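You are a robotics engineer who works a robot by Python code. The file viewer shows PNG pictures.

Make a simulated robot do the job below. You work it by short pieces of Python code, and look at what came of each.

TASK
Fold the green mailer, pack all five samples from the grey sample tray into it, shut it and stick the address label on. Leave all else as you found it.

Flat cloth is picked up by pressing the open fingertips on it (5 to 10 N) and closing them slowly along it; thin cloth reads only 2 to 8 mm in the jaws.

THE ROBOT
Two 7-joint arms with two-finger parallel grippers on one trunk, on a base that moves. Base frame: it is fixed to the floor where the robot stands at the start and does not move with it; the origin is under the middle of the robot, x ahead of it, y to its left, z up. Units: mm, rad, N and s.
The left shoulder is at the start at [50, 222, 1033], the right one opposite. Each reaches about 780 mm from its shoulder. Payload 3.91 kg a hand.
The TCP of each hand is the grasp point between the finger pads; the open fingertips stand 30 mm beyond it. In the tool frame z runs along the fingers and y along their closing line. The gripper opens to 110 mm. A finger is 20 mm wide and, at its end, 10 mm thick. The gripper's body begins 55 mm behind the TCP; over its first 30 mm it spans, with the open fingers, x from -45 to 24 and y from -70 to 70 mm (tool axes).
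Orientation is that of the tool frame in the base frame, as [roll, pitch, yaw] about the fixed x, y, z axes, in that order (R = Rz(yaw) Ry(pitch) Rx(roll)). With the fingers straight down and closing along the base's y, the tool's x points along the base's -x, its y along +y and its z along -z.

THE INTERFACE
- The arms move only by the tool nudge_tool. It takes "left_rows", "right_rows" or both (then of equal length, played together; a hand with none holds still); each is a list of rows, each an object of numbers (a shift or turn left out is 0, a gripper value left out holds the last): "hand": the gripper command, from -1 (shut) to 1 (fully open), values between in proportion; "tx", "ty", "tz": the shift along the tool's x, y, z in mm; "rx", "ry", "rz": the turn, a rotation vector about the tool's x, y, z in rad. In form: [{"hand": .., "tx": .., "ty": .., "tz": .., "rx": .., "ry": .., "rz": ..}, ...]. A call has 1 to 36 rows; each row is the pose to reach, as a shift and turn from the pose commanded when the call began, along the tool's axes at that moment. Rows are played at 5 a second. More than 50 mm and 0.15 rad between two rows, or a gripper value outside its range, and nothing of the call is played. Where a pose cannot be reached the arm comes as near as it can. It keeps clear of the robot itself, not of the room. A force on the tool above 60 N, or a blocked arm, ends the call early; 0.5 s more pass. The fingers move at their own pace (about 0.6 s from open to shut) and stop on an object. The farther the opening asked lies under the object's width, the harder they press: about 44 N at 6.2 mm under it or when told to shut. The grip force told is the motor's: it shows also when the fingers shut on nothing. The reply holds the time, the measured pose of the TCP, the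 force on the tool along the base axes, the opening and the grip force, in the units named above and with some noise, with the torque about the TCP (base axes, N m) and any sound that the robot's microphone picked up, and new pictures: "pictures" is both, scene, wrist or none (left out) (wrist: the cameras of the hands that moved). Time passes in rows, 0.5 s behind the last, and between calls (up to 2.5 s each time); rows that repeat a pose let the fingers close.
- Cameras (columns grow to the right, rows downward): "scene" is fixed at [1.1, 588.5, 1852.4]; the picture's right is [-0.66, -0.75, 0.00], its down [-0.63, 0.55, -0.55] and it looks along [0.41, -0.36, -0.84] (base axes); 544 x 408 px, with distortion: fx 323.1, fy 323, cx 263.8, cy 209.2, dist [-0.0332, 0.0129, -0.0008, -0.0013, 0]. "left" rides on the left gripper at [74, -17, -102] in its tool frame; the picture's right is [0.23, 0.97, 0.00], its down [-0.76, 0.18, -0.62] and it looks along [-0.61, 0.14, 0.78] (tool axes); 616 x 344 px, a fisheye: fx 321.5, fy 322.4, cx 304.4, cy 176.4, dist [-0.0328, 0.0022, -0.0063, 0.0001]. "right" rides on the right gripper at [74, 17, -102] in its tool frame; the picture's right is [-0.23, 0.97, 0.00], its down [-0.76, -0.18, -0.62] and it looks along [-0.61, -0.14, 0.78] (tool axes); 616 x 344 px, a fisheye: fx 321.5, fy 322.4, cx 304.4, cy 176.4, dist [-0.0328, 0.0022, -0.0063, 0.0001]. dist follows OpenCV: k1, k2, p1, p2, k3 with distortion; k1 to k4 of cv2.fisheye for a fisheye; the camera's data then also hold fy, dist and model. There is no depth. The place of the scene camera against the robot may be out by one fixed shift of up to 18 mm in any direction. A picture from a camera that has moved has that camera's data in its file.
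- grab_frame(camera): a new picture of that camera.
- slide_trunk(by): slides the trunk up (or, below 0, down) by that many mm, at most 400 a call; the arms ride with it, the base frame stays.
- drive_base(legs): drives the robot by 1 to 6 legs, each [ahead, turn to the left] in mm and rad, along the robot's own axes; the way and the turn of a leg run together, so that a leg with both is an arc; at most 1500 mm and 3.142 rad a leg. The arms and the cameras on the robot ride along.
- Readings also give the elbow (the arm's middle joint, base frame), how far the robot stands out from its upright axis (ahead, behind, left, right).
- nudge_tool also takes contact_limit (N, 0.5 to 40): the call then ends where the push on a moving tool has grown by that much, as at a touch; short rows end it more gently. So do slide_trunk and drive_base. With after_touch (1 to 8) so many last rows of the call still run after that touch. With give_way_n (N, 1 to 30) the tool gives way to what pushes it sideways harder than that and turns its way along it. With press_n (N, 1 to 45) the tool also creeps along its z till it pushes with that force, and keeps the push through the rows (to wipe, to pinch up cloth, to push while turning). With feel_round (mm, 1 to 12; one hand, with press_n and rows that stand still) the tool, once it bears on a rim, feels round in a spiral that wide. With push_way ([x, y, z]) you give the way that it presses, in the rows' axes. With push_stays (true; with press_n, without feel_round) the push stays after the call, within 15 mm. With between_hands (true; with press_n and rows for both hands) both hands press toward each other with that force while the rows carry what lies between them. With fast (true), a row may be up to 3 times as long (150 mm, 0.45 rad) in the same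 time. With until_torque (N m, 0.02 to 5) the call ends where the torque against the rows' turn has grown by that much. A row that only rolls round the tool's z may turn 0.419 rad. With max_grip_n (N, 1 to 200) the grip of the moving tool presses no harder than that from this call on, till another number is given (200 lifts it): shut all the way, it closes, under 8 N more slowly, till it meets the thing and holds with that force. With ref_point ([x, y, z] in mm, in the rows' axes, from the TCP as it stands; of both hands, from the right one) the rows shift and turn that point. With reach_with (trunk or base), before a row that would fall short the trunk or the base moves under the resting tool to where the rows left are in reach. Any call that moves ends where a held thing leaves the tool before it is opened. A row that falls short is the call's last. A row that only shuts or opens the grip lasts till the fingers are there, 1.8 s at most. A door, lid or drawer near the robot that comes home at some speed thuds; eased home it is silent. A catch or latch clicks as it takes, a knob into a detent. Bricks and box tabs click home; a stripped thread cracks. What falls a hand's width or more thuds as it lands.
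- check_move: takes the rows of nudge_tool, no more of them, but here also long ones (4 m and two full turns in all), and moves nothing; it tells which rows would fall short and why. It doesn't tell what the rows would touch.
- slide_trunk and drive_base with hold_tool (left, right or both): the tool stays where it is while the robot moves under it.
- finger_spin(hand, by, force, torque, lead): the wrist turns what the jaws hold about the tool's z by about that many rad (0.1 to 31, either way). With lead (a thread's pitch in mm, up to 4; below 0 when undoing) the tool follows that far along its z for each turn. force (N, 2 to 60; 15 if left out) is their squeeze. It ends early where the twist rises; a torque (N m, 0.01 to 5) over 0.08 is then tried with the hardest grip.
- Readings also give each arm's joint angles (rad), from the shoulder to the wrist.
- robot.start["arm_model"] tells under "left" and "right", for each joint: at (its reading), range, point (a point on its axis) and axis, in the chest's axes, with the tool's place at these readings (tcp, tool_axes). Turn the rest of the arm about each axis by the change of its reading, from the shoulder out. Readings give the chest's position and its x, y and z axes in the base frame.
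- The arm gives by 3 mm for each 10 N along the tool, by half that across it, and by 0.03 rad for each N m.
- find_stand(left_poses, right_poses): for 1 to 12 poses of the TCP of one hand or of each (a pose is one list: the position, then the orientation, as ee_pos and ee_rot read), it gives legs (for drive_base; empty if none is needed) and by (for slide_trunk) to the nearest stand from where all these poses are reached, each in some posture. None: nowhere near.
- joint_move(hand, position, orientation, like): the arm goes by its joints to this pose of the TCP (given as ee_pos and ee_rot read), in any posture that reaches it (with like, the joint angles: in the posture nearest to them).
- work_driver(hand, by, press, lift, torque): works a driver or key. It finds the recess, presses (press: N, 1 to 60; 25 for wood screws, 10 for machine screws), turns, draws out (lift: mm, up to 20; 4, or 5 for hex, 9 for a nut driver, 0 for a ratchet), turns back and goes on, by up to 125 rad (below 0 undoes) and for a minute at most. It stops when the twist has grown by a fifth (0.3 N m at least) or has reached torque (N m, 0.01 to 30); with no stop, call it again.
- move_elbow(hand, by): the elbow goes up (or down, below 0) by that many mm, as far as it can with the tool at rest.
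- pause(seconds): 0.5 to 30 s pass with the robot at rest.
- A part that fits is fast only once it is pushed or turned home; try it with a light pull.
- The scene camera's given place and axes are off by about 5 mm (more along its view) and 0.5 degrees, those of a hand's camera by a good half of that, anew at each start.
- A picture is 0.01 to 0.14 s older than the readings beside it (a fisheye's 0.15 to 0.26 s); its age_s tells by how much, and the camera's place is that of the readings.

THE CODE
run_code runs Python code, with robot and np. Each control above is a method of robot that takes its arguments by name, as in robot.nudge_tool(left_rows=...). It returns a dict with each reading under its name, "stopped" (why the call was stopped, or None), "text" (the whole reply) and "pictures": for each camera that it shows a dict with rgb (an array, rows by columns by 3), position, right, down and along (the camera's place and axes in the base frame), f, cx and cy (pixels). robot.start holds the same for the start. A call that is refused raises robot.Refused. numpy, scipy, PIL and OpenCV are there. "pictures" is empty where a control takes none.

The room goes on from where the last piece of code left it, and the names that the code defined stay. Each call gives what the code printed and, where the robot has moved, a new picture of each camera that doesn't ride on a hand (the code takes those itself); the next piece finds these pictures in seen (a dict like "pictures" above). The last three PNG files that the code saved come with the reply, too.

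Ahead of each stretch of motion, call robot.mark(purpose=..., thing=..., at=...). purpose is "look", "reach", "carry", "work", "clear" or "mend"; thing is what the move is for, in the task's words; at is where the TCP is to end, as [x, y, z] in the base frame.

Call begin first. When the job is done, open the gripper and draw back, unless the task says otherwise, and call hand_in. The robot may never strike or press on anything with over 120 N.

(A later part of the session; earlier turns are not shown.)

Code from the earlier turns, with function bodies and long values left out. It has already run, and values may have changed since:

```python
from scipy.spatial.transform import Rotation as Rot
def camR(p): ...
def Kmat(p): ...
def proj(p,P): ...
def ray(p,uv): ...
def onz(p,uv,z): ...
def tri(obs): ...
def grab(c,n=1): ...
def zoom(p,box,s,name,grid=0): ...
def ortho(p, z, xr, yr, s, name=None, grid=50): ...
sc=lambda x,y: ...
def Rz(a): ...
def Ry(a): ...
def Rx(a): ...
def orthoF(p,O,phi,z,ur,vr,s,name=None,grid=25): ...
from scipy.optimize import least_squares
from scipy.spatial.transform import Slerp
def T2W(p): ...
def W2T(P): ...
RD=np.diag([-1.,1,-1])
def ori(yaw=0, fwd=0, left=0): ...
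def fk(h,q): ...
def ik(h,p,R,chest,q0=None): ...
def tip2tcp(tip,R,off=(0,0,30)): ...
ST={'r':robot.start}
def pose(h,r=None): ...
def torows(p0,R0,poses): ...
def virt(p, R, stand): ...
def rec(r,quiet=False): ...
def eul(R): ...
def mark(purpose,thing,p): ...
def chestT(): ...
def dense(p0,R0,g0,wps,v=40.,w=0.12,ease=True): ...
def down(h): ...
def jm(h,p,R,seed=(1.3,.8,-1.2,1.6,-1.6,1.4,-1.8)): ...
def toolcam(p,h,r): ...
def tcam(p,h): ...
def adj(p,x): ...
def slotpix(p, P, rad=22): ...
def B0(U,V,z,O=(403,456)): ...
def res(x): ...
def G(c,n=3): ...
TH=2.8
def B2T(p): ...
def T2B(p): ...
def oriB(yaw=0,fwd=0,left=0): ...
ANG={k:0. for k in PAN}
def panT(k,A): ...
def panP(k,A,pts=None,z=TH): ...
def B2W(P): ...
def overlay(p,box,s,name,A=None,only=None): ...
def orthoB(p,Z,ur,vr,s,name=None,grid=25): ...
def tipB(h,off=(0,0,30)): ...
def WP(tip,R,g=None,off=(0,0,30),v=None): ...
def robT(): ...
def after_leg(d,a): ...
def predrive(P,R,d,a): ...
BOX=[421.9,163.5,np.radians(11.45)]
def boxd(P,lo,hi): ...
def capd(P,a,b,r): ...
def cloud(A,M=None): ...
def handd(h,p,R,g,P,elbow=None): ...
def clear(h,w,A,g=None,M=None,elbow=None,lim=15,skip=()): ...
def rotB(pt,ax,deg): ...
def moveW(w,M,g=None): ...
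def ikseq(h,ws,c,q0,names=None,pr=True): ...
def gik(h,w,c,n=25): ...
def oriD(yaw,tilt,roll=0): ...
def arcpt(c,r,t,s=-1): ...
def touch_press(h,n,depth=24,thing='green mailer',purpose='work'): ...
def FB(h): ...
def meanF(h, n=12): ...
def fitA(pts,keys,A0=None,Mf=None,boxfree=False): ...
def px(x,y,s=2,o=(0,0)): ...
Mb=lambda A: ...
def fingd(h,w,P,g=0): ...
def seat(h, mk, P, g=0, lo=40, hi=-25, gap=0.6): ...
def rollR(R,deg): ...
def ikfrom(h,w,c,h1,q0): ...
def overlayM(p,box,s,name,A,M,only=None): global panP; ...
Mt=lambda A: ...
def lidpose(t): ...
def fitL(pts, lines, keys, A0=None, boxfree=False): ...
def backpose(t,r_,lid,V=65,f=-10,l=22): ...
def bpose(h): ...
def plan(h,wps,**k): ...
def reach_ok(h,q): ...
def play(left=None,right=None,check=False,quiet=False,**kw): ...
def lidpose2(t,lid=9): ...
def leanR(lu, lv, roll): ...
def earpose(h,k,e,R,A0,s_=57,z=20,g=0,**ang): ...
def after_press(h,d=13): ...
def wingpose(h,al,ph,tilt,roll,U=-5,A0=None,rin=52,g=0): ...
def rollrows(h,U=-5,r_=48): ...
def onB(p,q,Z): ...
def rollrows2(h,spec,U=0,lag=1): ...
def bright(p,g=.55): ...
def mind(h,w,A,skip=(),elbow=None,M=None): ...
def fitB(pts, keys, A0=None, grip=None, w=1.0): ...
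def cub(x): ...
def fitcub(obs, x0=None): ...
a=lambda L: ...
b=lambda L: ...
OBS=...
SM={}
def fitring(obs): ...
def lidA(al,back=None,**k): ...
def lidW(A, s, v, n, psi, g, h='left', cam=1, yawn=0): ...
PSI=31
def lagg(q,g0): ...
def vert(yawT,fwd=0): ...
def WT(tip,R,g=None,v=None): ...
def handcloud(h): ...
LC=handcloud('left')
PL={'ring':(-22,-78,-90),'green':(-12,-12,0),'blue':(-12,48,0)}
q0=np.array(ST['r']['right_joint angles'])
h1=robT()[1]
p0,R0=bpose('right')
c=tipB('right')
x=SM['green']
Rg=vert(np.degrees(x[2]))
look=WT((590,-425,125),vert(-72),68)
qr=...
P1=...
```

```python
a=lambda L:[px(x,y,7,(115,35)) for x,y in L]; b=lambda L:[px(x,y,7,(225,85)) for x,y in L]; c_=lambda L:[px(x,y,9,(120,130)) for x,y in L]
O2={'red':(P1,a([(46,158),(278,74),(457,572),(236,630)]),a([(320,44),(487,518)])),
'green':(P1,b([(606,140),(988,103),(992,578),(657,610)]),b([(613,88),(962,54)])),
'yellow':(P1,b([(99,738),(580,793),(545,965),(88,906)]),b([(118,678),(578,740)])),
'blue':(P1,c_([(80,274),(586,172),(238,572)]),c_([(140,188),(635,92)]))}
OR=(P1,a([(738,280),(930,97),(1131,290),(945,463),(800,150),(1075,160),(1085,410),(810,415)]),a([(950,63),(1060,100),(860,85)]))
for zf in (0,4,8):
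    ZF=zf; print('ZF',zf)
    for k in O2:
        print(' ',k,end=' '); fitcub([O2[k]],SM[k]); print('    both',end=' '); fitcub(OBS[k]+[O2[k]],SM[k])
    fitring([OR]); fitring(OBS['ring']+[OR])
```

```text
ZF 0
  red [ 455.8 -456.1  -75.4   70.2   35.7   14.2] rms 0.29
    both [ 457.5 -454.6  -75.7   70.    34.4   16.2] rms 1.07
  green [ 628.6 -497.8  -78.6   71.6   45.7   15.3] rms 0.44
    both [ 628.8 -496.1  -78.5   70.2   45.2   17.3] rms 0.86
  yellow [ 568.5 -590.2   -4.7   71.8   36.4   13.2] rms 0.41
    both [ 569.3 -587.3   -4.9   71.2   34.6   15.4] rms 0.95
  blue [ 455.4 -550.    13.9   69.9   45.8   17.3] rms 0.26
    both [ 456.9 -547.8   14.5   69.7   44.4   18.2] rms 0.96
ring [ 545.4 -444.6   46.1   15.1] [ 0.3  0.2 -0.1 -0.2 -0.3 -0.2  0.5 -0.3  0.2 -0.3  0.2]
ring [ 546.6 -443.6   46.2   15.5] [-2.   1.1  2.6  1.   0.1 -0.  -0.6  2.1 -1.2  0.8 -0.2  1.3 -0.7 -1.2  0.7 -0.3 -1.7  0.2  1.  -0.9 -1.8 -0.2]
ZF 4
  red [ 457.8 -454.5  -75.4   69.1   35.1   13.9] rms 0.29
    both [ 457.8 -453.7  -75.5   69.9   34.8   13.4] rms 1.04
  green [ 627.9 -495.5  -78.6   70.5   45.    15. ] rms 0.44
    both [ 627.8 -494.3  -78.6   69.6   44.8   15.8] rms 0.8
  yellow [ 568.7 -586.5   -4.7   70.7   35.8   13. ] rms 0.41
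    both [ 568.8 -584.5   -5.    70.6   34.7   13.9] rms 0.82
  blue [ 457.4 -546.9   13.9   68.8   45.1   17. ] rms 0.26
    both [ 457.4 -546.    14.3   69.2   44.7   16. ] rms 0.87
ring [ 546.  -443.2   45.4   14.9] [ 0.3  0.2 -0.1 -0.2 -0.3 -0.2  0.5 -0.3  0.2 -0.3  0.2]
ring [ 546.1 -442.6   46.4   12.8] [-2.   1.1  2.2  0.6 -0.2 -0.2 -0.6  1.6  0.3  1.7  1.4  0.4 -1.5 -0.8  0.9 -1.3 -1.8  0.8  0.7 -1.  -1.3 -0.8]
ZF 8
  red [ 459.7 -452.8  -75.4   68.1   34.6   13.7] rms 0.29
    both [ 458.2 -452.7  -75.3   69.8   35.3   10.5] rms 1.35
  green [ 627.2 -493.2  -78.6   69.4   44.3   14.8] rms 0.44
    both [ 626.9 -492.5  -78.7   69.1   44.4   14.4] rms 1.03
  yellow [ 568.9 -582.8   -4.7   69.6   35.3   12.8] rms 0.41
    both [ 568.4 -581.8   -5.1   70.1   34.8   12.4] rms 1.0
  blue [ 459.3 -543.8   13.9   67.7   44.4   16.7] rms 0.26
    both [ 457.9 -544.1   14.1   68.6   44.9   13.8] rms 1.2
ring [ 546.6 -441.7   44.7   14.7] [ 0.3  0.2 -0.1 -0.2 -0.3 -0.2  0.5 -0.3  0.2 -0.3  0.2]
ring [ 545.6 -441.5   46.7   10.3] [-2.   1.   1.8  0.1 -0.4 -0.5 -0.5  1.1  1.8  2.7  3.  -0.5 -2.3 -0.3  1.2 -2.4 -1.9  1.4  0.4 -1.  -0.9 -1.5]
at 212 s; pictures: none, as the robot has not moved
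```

```python
ZF=3.5
for k in O2: SM[k]=fitcub([O2[k]],SM[k])
SM['ring']=fitring([OR])
x=SM['green']; Rg=vert(np.degrees(x[2]))
qr=plan('right',[WT((x[0]-8,x[1]+14,72),vert(np.degrees(x[2])+1),68),WT((x[0],x[1],36),Rg,68,v=22),WT((x[0],x[1],7),Rg,68,v=14)],v=34)
pL,RL=pose('left'); wL=(pL,RL,0)
ql=[moveW(wL,rotB((72,0,1),(0,-1,0),a)) for a in (1.5,3.5,5,6)]
ql+=[moveW(ql[-1],rotB((75.5,0,74),(0,-1,0),a)) for a in (1.2,2.5)]
if reach_ok('right',qr):
    mark('reach','green sample',qr[-1][0])
    play(left=ql,right=qr)
    p,R=pose('right')
    if abs(ST['r']['right_contact_force'][2])<3:
        play(right=[(qr[-1][0],Rg,0)],max_grip_n=15)
    pl=G('left',3); overlay(bright(pl,.7),(0,0,616,344),2,'a.png',lidA(88,back=87),['base','front','outL','outR','inR'])
    ps=G('scene',5); overlay(bright(ps,.8),(180,140,330,300),6,'c.png',lidA(88,back=87)); print(tipB('left'),FB('left'))
```

```text
[ 457.5 -454.7  -75.4   69.3   35.2   14. ] rms 0.29
[ 628.  -495.8  -78.6   70.6   45.1   15.1] rms 0.44
[ 568.7 -586.9   -4.7   70.9   35.9   13. ] rms 0.41
[ 457.1 -547.3   13.9   68.9   45.2   17. ] rms 0.26
ring [ 545.9 -443.4   45.5   14.9] [ 0.3  0.2 -0.1 -0.2 -0.3 -0.2  0.5 -0.3  0.2 -0.3  0.2]
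t 214.7 stopped: None
  left tip [516.2 228.3 173.7] z [ 0.22 -0.83 -0.52] F [ 0.  -0.7 -0.1] gap 8.1 43.9 q [ 1.08  1.04 -1.15  1.78 -0.92  1.02 -1.19]
  right tip [ 628.2 -493.4    7.3] z [-0. -0. -1.] F [-0.1 -0.3 -0.9] gap 67.8 0.0 q [ 1.57  1.36 -2.06  1.1  -1.33  1.14 -1.85]
  > left joints allow a turn about the tool's z of: [1.92, -4.887]
  > right joints allow a turn about the tool's z of: [4.887, -1.047]
  > stops so far: 1, the hardest at 62 N
t 215.9 stopped: None
  left tip [515.3 227.8 174.3] z [ 0.22 -0.83 -0.52] F [ 0.6 -0.  -1.1] gap 8.1 44.1 q [ 1.08  1.04 -1.15  1.77 -0.92  1.02 -1.19]
  right tip [ 627.2 -495.5    8.3] z [-0. -0. -1.] F [-0.8  0.5  0.4] gap 52.9 0.2 q [ 1.57  1.36 -2.06  1.09 -1.33  1.14 -1.85]
  > right joints allow a turn about the tool's z of: [4.887, -1.047]
  > stops so far: 1, the hardest at 62 N
[ 66.774  71.044 174.307] [ 0.58  -0.184 -1.1  ]
at 216 s; pictures: scene, a.png, c.png
```

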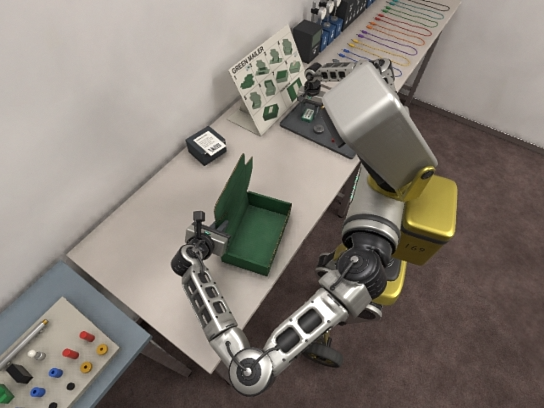

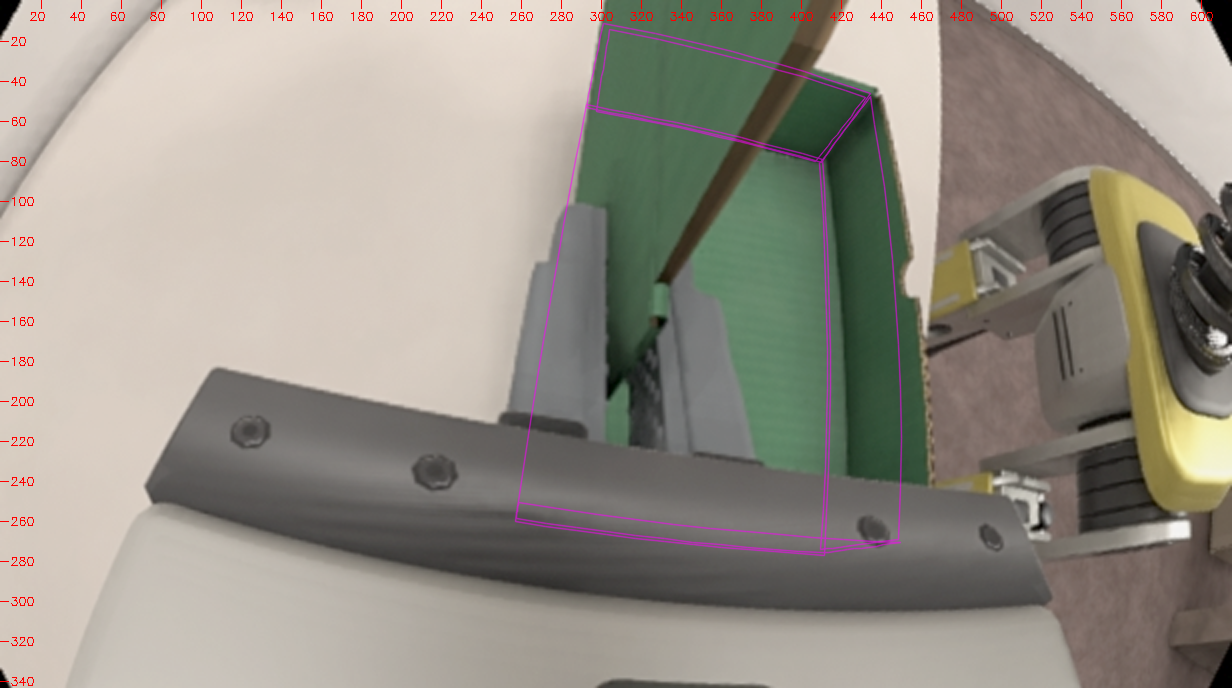

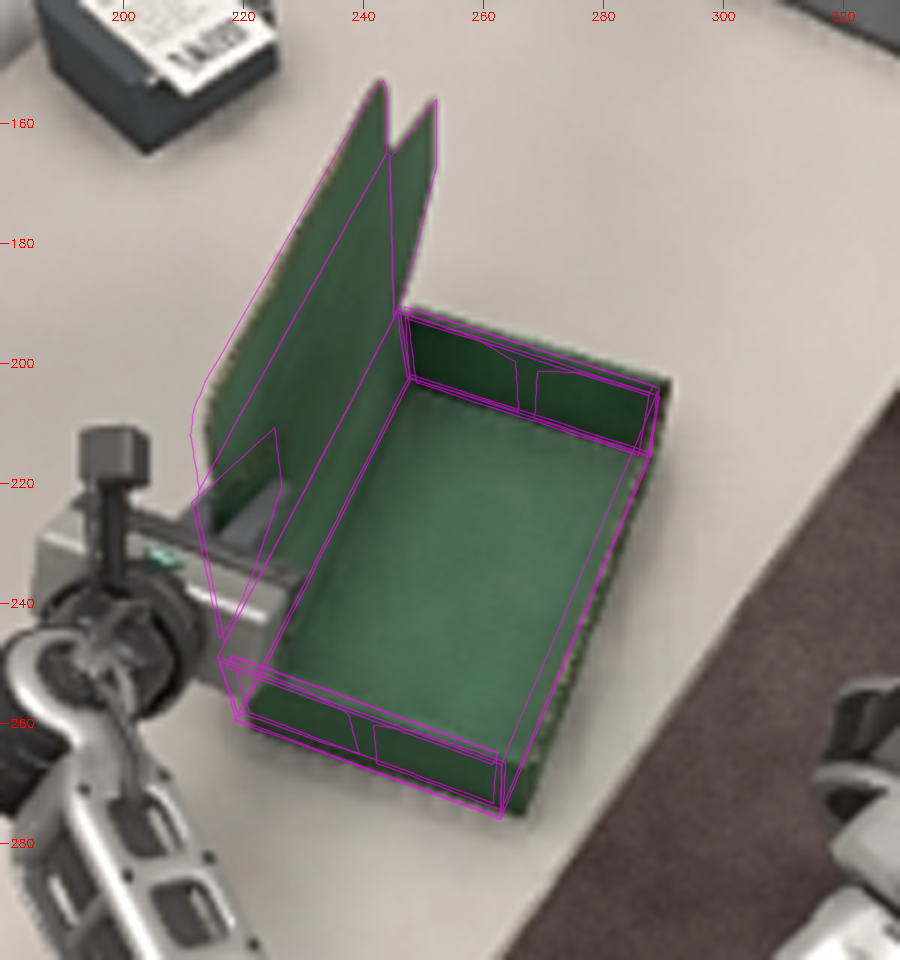

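```python
pl=G('left',5); ps=G('scene',8)
zoom(bright(ps,.75),(205,180,300,285),10,'a.png',5); zoom(bright(pl,.7),(370,20,490,260),4,'b.png',10)
```

```text
at 216 s; pictures: a.png, b.png
```

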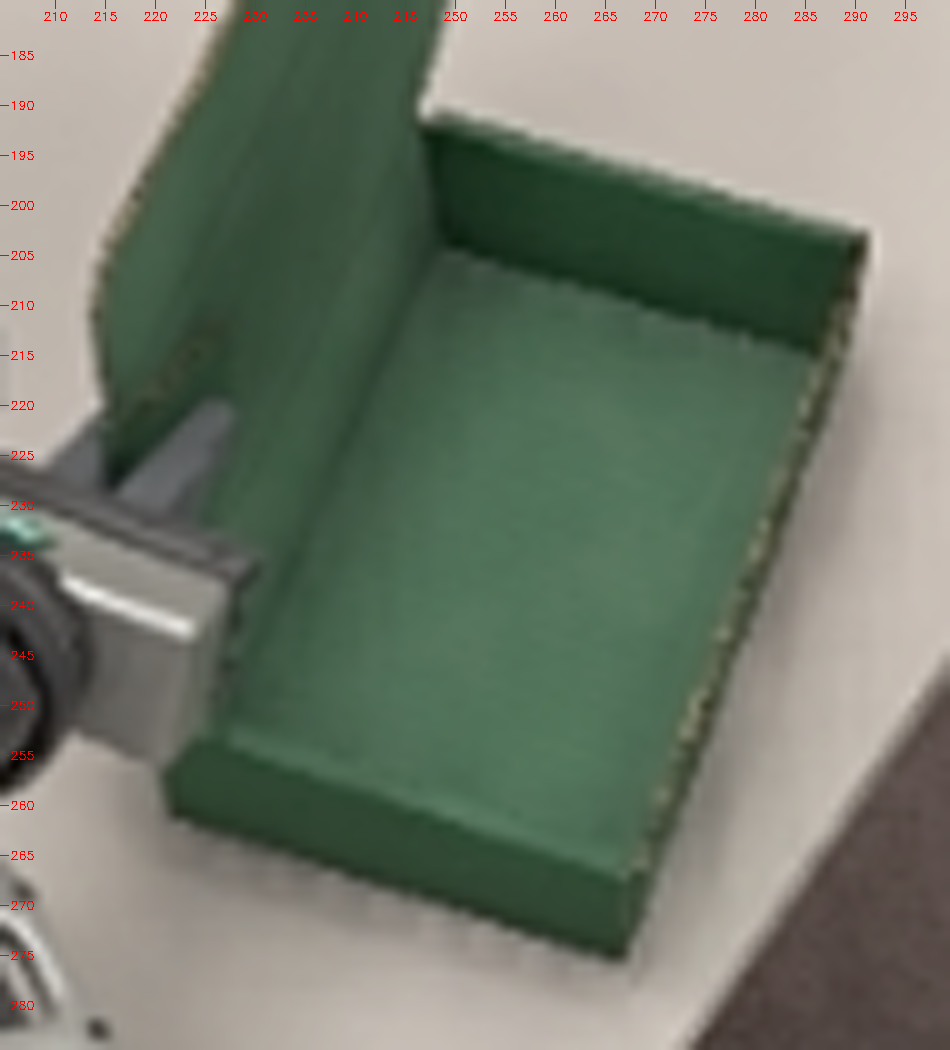

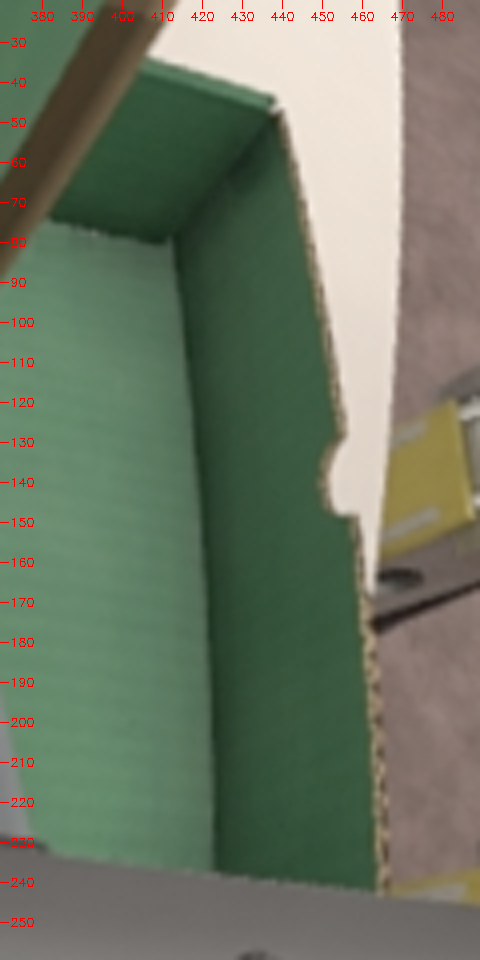

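```python
def fitP(pts,lines=(),tilt=True):
    B0_=list(BOX)
    def f(x):
        BOX[:]=[B0_[0]+x[0],B0_[1]+x[1],B0_[2]+x[2]/100]; M=rotB((80,0,1),(0,1,0),x[3] if tilt else 0); out=[]
        tw=lambda P:B2W(np.array(P,float)@M[0].T+M[1])
        for p,P,q in pts: out+=list(proj(p,tw([P]))[0]-q)
        for p,a_,b_,q in lines:
            P=tw([a_,b_])-p['position']; n=np.cross(P[0],P[1]); n/=np.linalg.norm(n); out.append(322*ray(p,q)[0]@n)
        return np.r_[out,.001*x]
    s=least_squares(f,[.01]*4); f(s.x); B1=list(BOX); BOX[:]=B0_
    print('box',np.round([B1[0],B1[1],np.degrees(B1[2])],1),'tilt',round(s.x[3],1),'res',s.fun[:-4].round(1)); return B1,s.x[3]
s_=lambda x,y:px(x,y,10,(205,180)); l_=lambda x,y:px(x,y,4,(370,20))
SP=[(ps,(-79,126.2,1),s_(625,961)),(ps,(79,126.2,1),s_(168,815)),(ps,(-79,-126.2,75),s_(868,228)),(ps,(79,-126.2,75),s_(435,108)),(ps,(77.7,-116.2,3.4),s_(445,243))]
LP=[(pl,(-77.7,-116.2,3.4),l_(173,240)),(pl,(-79,-126.2,75),l_(275,98))]; LL=[(pl,(-77.7,-100,3.4),(-77.7,100,3.4),l_(215,865)),(pl,(-77.7,-100,3.4),(-77.7,100,3.4),l_(200,450))]
fitP(SP); B1,tl=fitP(SP+LP,LL); fitP(SP+LP,LL,False); print(BOX)
```

```text
box [458.6 138.5  14.8] tilt 1.4 res [-0.4  0.4  0.5 -0.  -0.2 -0.2  0.3 -0.2 -0.2  0.1]
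box [457.8 137.7  15.3] tilt -0.0 res [ 0.4  0.7  1.1  0.2  0.3  0.3  0.7 -0.1 -0.3  0.1  0.8  1.7 -0.3 -1.9 -0.4 -0.7]
box [457.9 137.8  15.3] tilt 0.0 res [ 0.3  0.7  1.1  0.2  0.3  0.3  0.6 -0.1 -0.3  0.1  0.8  1.7 -0.3 -1.9 -0.4 -0.7]
[np.float64(466.763021356726), np.float64(143.26100590262322), np.float64(0.23387411976724015)]
at 216 s; pictures: none, as the robot has not moved
```

```python
BOX[:]=[458.1,138.,np.radians(15.1)]; ANG.update(lidA(88,back=88)); print(tipB('left'))
LC=handcloud('left'); h1=robT()[1]
def chk(q,g=None,skip=('base','table'),lim=12):
    q0=np.array(ST['r']['right_joint angles']); out=[]
    for i,w in enumerate(q):
        q0,er,el=ikfrom('right',w,chestT(),h1,q0)
        t=clear('right',w,ANG,g=g,elbow=el,lim=lim,skip=skip)+''.join(f' L-{a}:{b:.0f}' for a,b in handd('right',w[0],w[1],g or w[2],LC,el).items() if b<lim+5)
        if t or er>1: out.append(f'{i}[{t}{" ik" if er>1 else ""}]')
    return ' '.join(out)
def carry(U,V,z,yawB,via):
    p,R=pose('right'); tip=p+R@[0,0,30]; Rb=oriB(yawB); end=B2T([U,V,z])
    sl=Slerp([0,1],Rot.from_matrix([R,Rb])); d=(end-tip)*[1,1,0]; L=np.linalg.norm(d)
    at=lambda s,zz,f,v=None:WT(np.r_[(tip+d*s/L)[:2],zz],sl(f).as_matrix(),0,v)
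    return plan('right',[at(2,32,0,20),at(60,85,.12),at(L*.45,120,.55),at(L-150,116,.9),at(L-25,102,1),at(L-1,62,1,28),at(L,z+8,1,18),at(L,z,1,8)],v=45,w=.14)
qr=carry(-12,44,7.6,0,None); print(len(qr),chk(qr,g=50))
r=rec(robot.nudge_tool(right_rows=[dict(hand=-1)],max_grip_n=15))
if 41<r['right_finger_gap']<47 and r['right_grasp_force']>8 and reach_ok('right',qr):
    mark('carry','green sample',qr[-1][0])
    play(right=qr); print(tipB('right'),FB('right'),FB('left'))
    pr=G('right',3); zoom(bright(pr,.7),(0,0,616,344),2,'a.png')
```

```text
[ 78.587  71.855 174.307]
24 
t 216.7 stopped: None
  left tip [515.2 228.  174.3] z [ 0.22 -0.83 -0.52] F [-1.  -0.1 -0.7] gap 8.1 44.0 q [ 1.08  1.04 -1.15  1.77 -0.92  1.02 -1.19]
  right tip [ 627.3 -495.5    8.4] z [-0. -0. -1.] F [-0.4  0.1  0.2] gap 44.6 12.3 q [ 1.57  1.36 -2.06  1.09 -1.33  1.14 -1.85]
  > right joints allow a turn about the tool's z of: [4.887, -1.047]
  > stops so far: 1, the hardest at 62 N
t 221.8 stopped: None
  left tip [514.6 228.2 173.2] z [ 0.22 -0.83 -0.51] F [-0.   2.4 -3.7] gap 8.1 44.0 q [ 1.09  1.04 -1.18  1.77 -0.9   1.01 -1.21]
  right tip [436.8 178.1   7.8] z [ 0.01  0.   -1.  ] F [ 0.2 -1.   7.1] gap 44.6 12.2 q [ 1.52 -0.07 -1.94  1.54 -1.62  1.21 -1.52]
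  > right joints allow a turn about the tool's z of: [4.538, -1.396]
  > stops so far: 1, the hardest at 62 N
[-10.141  44.288   7.801] [-0.082 -0.981  7.1  ] [ 0.58   2.305 -3.7  ]
at 222 s; pictures: scene, a.png
```

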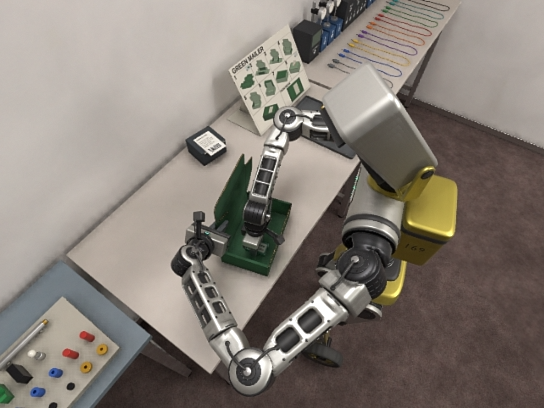

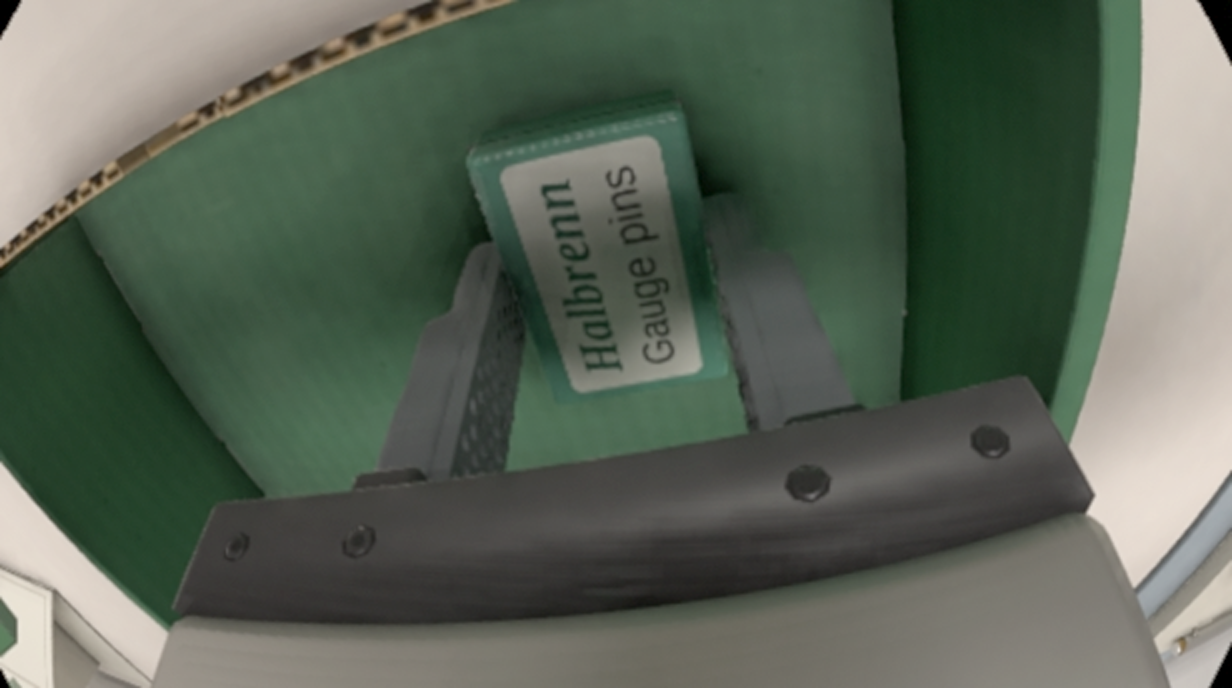

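```python
def fetch(k,yawT,g,g_rel):
    x=SM[k]; p,R=bpose('right'); tip=p+R@[0,0,30]; Rg=vert(yawT); end=np.array([x[0],x[1],7.])
    sl=Slerp([0,1],Rot.from_matrix([R,Rg])); d=(end-tip)*[1,1,0]; L=np.linalg.norm(d)
    at=lambda s,zz,f,gg,v=None:WT(np.r_[(tip+d*s/L)[:2],zz],sl(f).as_matrix(),gg,v)
    q=[(p,R,g_rel),(p+[0,0,3],R,g_rel)]
    return q+dense(q[-1][0],R,g_rel,[at(1,max(55,tip[2]+25),0,g_rel,30),at(22,98,0.02,g_rel),at(140,114,.15,g),at(L*.6,112,.6,g),at(L-45,74,.95,g),at(L-1,36,1,g,26),at(L,7,1,g,15)],v=45,w=.14)
def grip(k,wd,N=22):
    p,R=pose('right')
    r=play(right=[(p,R,0)],max_grip_n=N,quiet=True)
    for i in range(2):
        if r['right_grasp_force']<8: r=play(right=[(p,R,0)],max_grip_n=N,quiet=True)
    print('grip',k,r['right_finger_gap'],r['right_grasp_force'],'tip',(p+R@[0,0,30]).round(1),r['time'])
    return abs(r['right_finger_gap']-wd)<4 and r['right_grasp_force']>8
def do(k,name,yawT,wd,place,g_rel):
    q=fetch(k,yawT,wd+18,g_rel); t=chk(q); print(len(q),t)
    if 'body' in t or 'L-' in t or 'ik' in t or not reach_ok('right',q): return
    mark('reach',name,q[-1][0]); r=play(right=q,max_grip_n=22,quiet=True)
    print('F',r['right_contact_force'],r['stopped'])
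    if r['stopped'] or np.linalg.norm(r['right_contact_force'])>4 or not grip(k,wd): return
    z0=tipB('right')[2]; U,V,base,yb=place
    q=carry(U,V,base+z0-ZF+.3,yb,None); t=chk(q,g=wd+12); print(len(q),t)
    if 'body' in t or 'L-' in t or 'ik' in t or not reach_ok('right',q): return
    mark('carry',name,q[-1][0]); play(right=q); print(tipB('right'),FB('right'),FB('left'))
do('ring','ring sample',-75,45.5,(-10,-15,3.4,-90),57)
pr=G('right',3); zoom(bright(pr,.7),(0,0,616,344),2,'a.png')
```

```text
24 
F [0.7, 1.2, 0.3] None
grip ring 44.1 20.8 tip [ 546.5 -443.3    6.4] 228.9
22 
t 233.6 stopped: None
  left tip [515.8 229.4 172.8] z [ 0.22 -0.83 -0.51] F [-0.4 -0.2 -1.4] gap 8.1 43.9 q [ 1.1   1.04 -1.18  1.77 -0.9   1.   -1.2 ]
  right tip [455.  121.    6.8] z [ 0. -0. -1.] F [-1.2 -1.   0. ] gap 44.1 20.6 q [ 1.53  0.12 -1.95  1.72 -1.67  1.2   0.04]
  > right joints allow a turn about the tool's z of: [2.967, -2.967]
  > stops so far: 1, the hardest at 62 N
[ -7.426 -15.607   6.8  ] [-1.366 -0.62   0.   ] [-0.407 -0.119 -1.4  ]
at 234 s; pictures: scene, a.png
```

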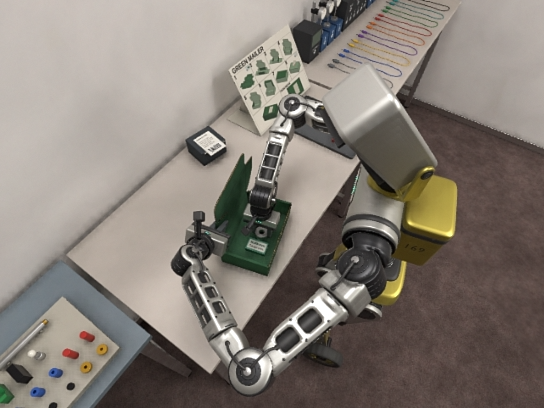

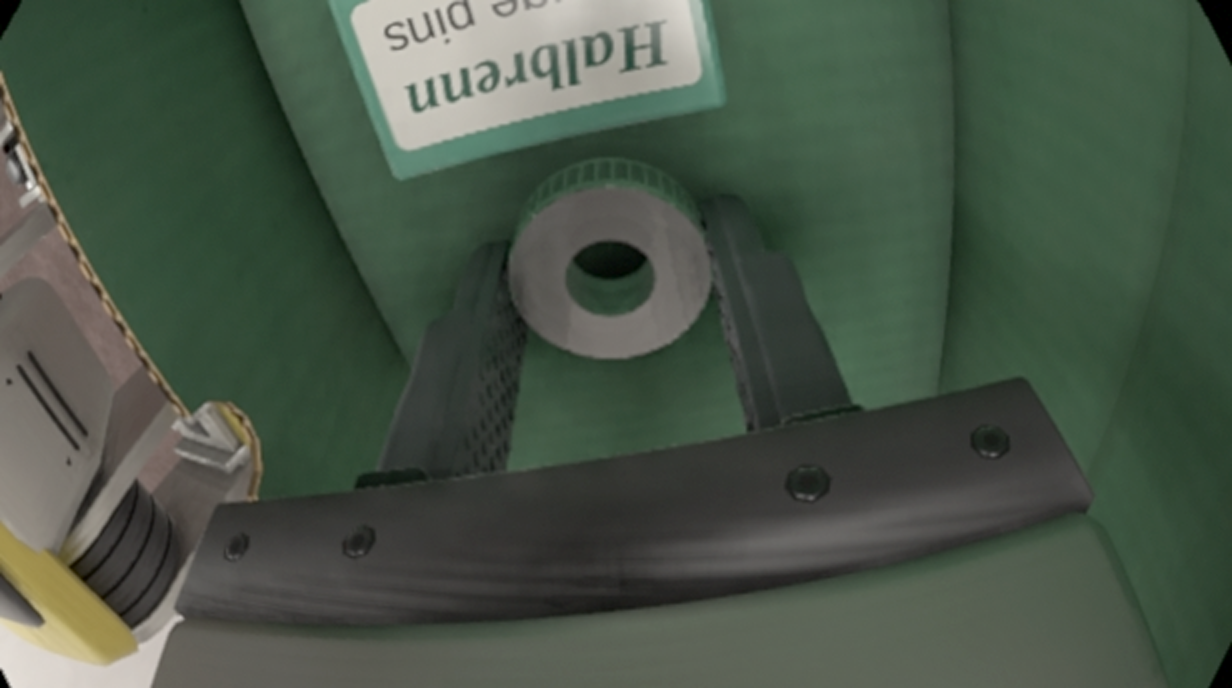

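```python
do('blue','blue sample',np.degrees(SM['blue'][2])-90,69.5,(-8,-71,3.4,-90),57)
pr=G('right',3); zoom(bright(pr,.7),(0,0,616,344),2,'a.png')
```

```text
25 
F [0.3, -0.1, -0.3] None
grip blue 69.5 22.7 tip [ 453.5 -546.3    5.9] 240.5
23 
t 245.4 stopped: None
  left tip [515.7 228.2 173. ] z [ 0.22 -0.83 -0.52] F [ 0.5 -0.4 -3.2] gap 8.1 43.6 q [ 1.1   1.04 -1.18  1.77 -0.9   1.   -1.2 ]
  right tip [469.8  68.9   6. ] z [ 0. -0. -1.] F [-0.3 -0.7  1.3] gap 69.5 21.6 q [ 1.53  0.31 -1.96  1.85 -1.73  1.2  -0.01]
  > right joints allow a turn about the tool's z of: [3.491, -2.967]
  > stops so far: 1, the hardest at 62 N
[ -6.707 -69.801   6.   ] [-0.424 -0.566  1.3  ] [ 0.382 -0.552 -3.2  ]
at 245 s; pictures: scene, a.png
```

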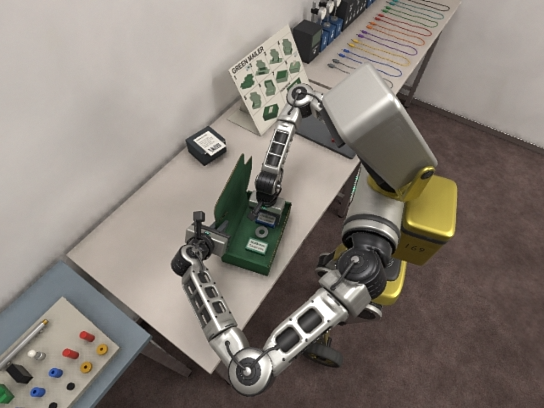

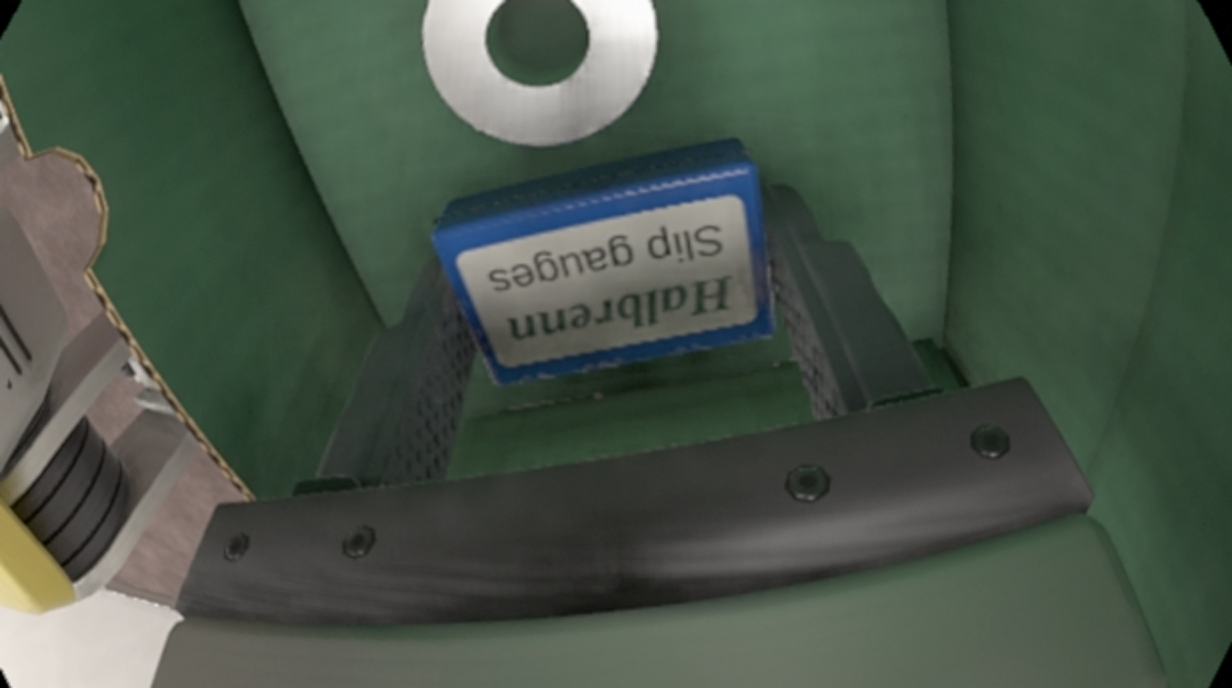

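```python
do('red','red sample',np.degrees(SM['red'][2]),35,(-12,44,18.4,0),81)
pr=G('right',3); zoom(bright(pr,.7),(0,0,616,344),2,'a.png')
```

```text
21 
F [0.2, -0.3, -0.1] None
grip red 34.1 21.2 tip [ 454.9 -456.     7.6] 251.7
22 7[ ik] 8[ ik]
at 252 s; pictures: scene, a.png
```

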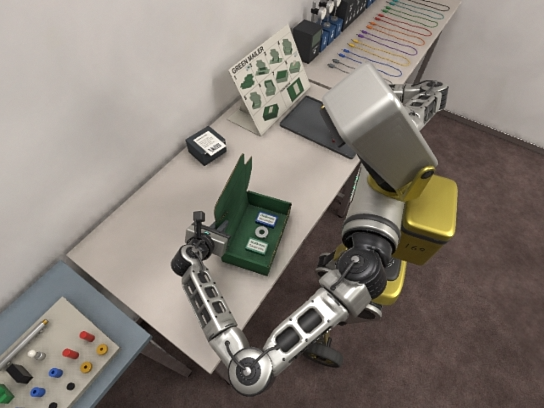

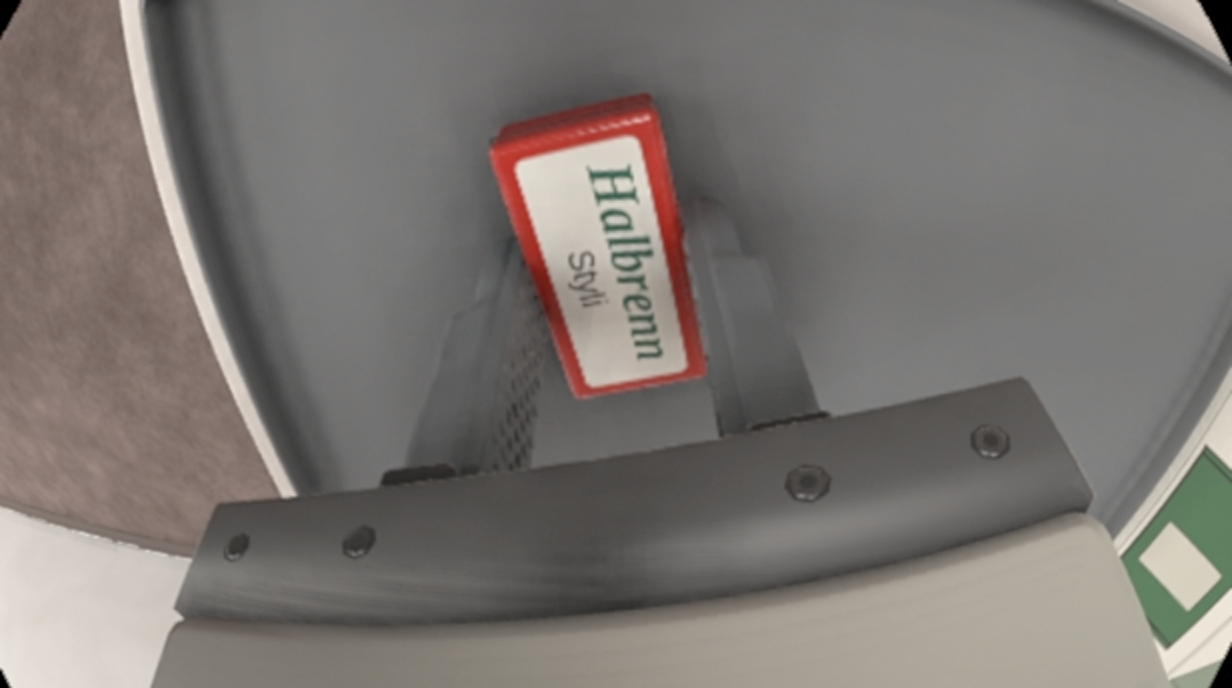

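```python
def carry(U,V,z,yawB,bow=None):
    p,R=pose('right'); tip=p+R@[0,0,30]; Rb=oriB(yawB); end=B2T([U,V,z])
    sl=Slerp([0,1],Rot.from_matrix([R,Rb])); d=(end-tip)*[1,1,0]; L=np.linalg.norm(d); bow=bow or 0
    at=lambda s,zz,f,v=None,b=0:WT(np.r_[(tip+d*s/L)[:2]+[b,0],zz],sl(f).as_matrix(),0,v)
    return plan('right',[at(2,32,0,20),at(60,85,.12,b=bow*.35),at(L*.42,120,.52,b=bow),at(L-150,116,.9,b=bow*.4),at(L-25,102,1),at(L-1,max(62,z+38),1,28),at(L,z+8,1,18),at(L,z,1,8)],v=45,w=.14)
z0=tipB('right')[2]; q=carry(-12,44,18.4+z0-ZF+.3,0,40); t=chk(q,g=47); print(len(q),t)
if not t and reach_ok('right',q):
    mark('carry','red sample',q[-1][0]); play(right=q); print(tipB('right'),FB('right'),FB('left'))
pr=G('right',3); zoom(bright(pr,.7),(0,0,616,344),2,'a.png')
```

```text
22 
t 256.4 stopped: None
  left tip [515.6 228.3 173. ] z [ 0.22 -0.83 -0.52] F [ 0.4  0.5 -3.6] gap 8.1 43.9 q [ 1.1   1.04 -1.19  1.77 -0.9   1.   -1.2 ]
  right tip [434.  177.2  26.2] z [ 0.01  0.   -1.  ] F [ 0.4 -0.1  3.7] gap 33.6 20.7 q [ 1.54 -0.05 -1.9   1.58 -1.61  1.24 -1.51]
  > right joints allow a turn about the tool's z of: [4.538, -1.396]
  > stops so far: 1, the hardest at 62 N
[-13.015  44.106  26.201] [ 0.351 -0.192  3.7  ] [ 0.552  0.382 -3.6  ]
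at 256 s; pictures: scene, a.png
```

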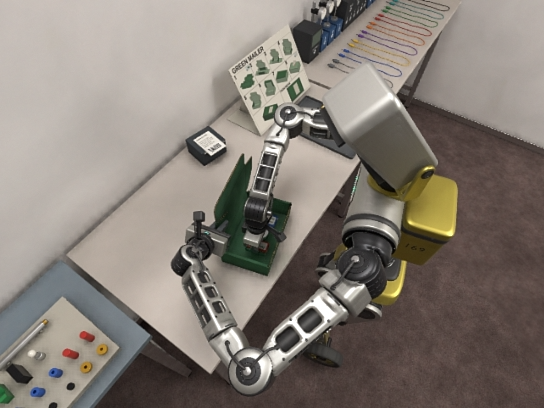

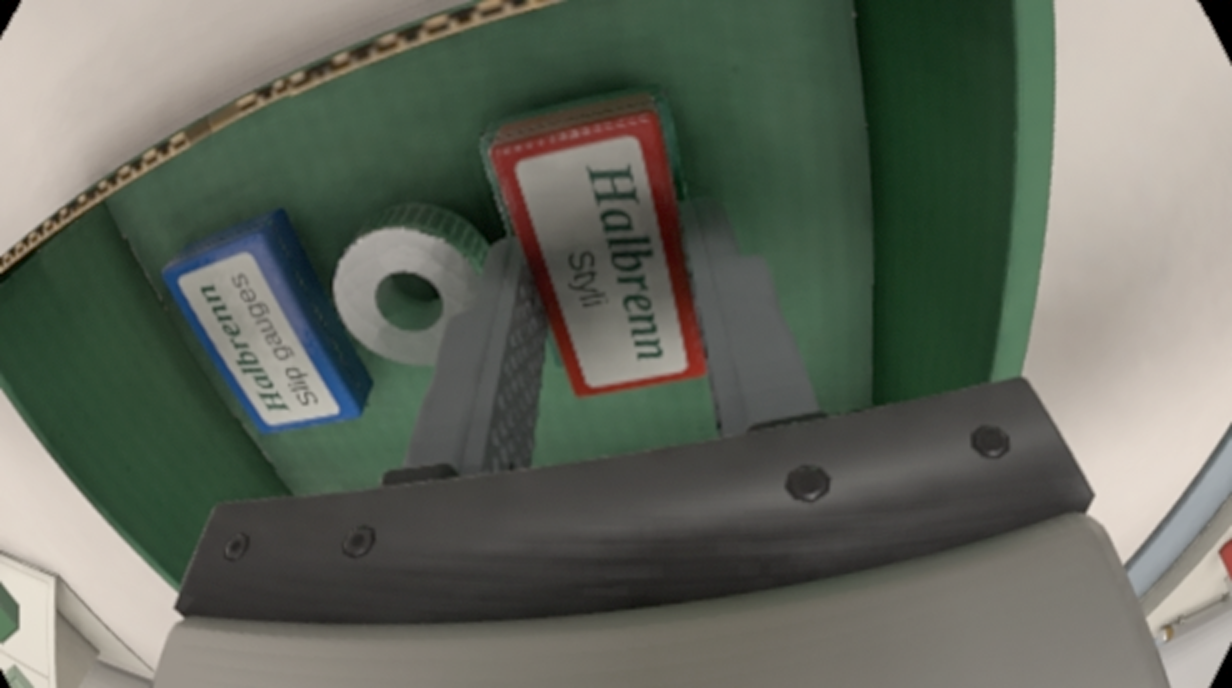

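```python
do('yellow','yellow sample',np.degrees(SM['yellow'][2])-90,70,(-8,-69,21.2,-90),48)
pr=G('right',3); zoom(bright(pr,.7),(0,0,616,344),2,'a.png')
```

```text
27 
F [-0.4, -0.5, -0.3] None
grip yellow 69.0 19.7 tip [ 569.2 -587.6    4.8] 263.7
23 
t 268.6 stopped: None
  left tip [515.6 228.1 173.4] z [ 0.22 -0.83 -0.52] F [-0.1 -1.  -2.9] gap 8.1 43.8 q [ 1.1   1.04 -1.19  1.77 -0.9   1.   -1.2 ]
  right tip [470.9  71.8  22.7] z [ 0.  0. -1.] F [0.8 0.6 0.3] gap 69.0 20.0 q [ 1.51  0.33 -1.88  1.87 -1.73  1.27 -0.01]
  > right joints allow a turn about the tool's z of: [3.316, -2.967]
  > stops so far: 1, the hardest at 62 N
[ -4.914 -67.273  22.7  ] [0.911 0.413 0.3  ] [-0.393 -0.925 -2.9  ]
at 269 s; pictures: scene, a.png
```

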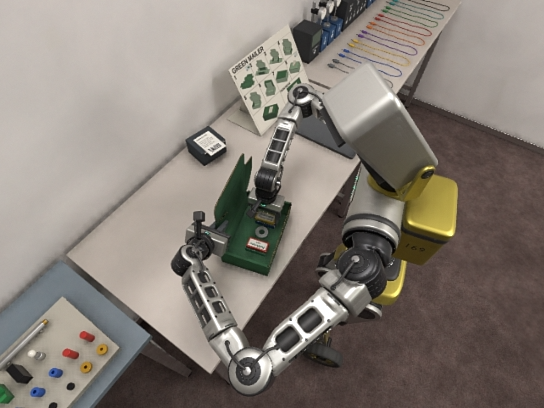

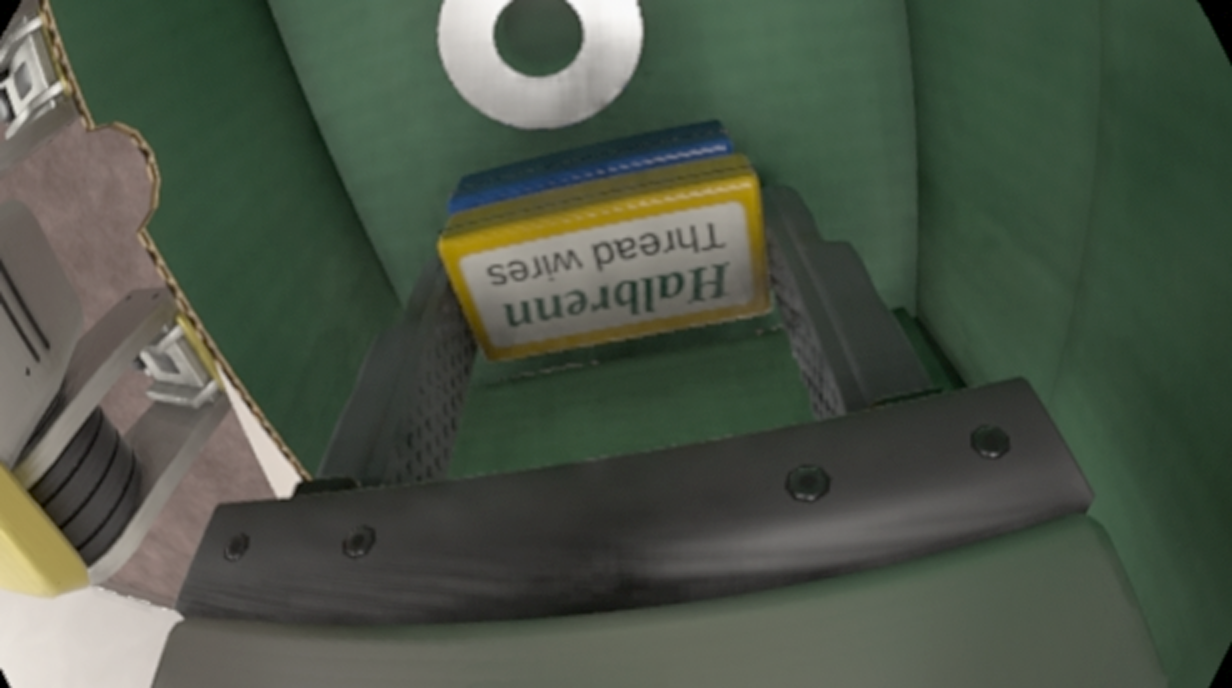

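```python
pL,RL=pose('left'); Rb=Rz(BOX[2])
def lid_from_L():
    p,R=pose('left'); R=Rz(BOX[2]).T@R; ps_=np.radians(PSI); t=tipB('left')
    sd=-np.sin(ps_)*R[:,2]+np.cos(ps_)*R[:,0]; vd=-np.cos(ps_)*R[:,2]-np.sin(ps_)*R[:,0]; n=np.cross(sd,vd)
    H=t-98*sd-2.9*n-72*vd
    print('alpha',round(np.degrees(np.arctan2(sd[2],-sd[0])),1),'hinge',H.round(1),'vdir',vd.round(3)); return np.degrees(np.arctan2(sd[2],-sd[0])),H
al0,H0=lid_from_L()
ANG.update(lidA(al0,back=90-np.degrees(np.arcsin((H0[0]-79)/73))))
ps=G('scene',5); overlay(bright(ps,.8),(180,140,330,300),6,'c.png',ANG)
def flappose(k,A,pt,R,g=0,gap=.8):
    P0=panP(k,A,[pt],TH/2)[0]; n=-panT(k,A)[0][:,2]
    return seat('right',lambda s:WP(P0+s*n,R,g),cloud(A)[k],g=g,lo=50,hi=-10,gap=gap)
DS=[]
for th,f in ((-3,-3),(20,-2),(42,0),(64,0),(85,0),(103,0)):
    A=dict(ANG,dustR=th); w=flappose('dustR',A,(152+98,-113-48),leanR(f,52,-90)); DS.append(w)
    print(th,T2B(w[0]+w[1]@[0,0,30]).round(),clear('right',w,A,lim=10,skip=[('dustR','f')]))
p0,R0=bpose('right'); c=tipB('right')
app=[WP((c[0],c[1],55),leanR(0,0,-90),81,v=28),WP((c[0]-3,c[1]-14,98),leanR(2,3,-90),70),WP((-8,-160,128),leanR(2,22,-90),20),WP((50,-212,155),leanR(0,44,-90),0),WP((98,-204,168),leanR(-3,51,-90),0,v=26),WP((104,-178,171),leanR(-3,52,-90),0,v=18)]
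qr=[(p0,R0,81),(p0+[0,0,3],R0,81)]+dense(p0+[0,0,3],R0,81,app+[w+(15,) for w in DS],v=42,w=.14); qr+=[qr[-1]]
print(len(qr),chk(qr)); print(reach_ok('right',qr))
```

```text
alpha 87.6 hinge [83.4  0.1 75.4] vdir [0.035 0.999 0.002]
-3 [  96. -160.  173.] 
20 [  72. -162.  172.] 
42 [  54. -155.  171.] 
64 [  40. -141.  171.] 
85 [  32. -123.  170.] 
103 [  31. -110.  170.] 
23 14[f-/dustR:2] 15[f+/dustR:1 f-/dustR:-3] 16[f+/dustR:-2 f-/dustR:11] 17[f+/dustR:8]
True
at 269 s; pictures: scene, c.png
```

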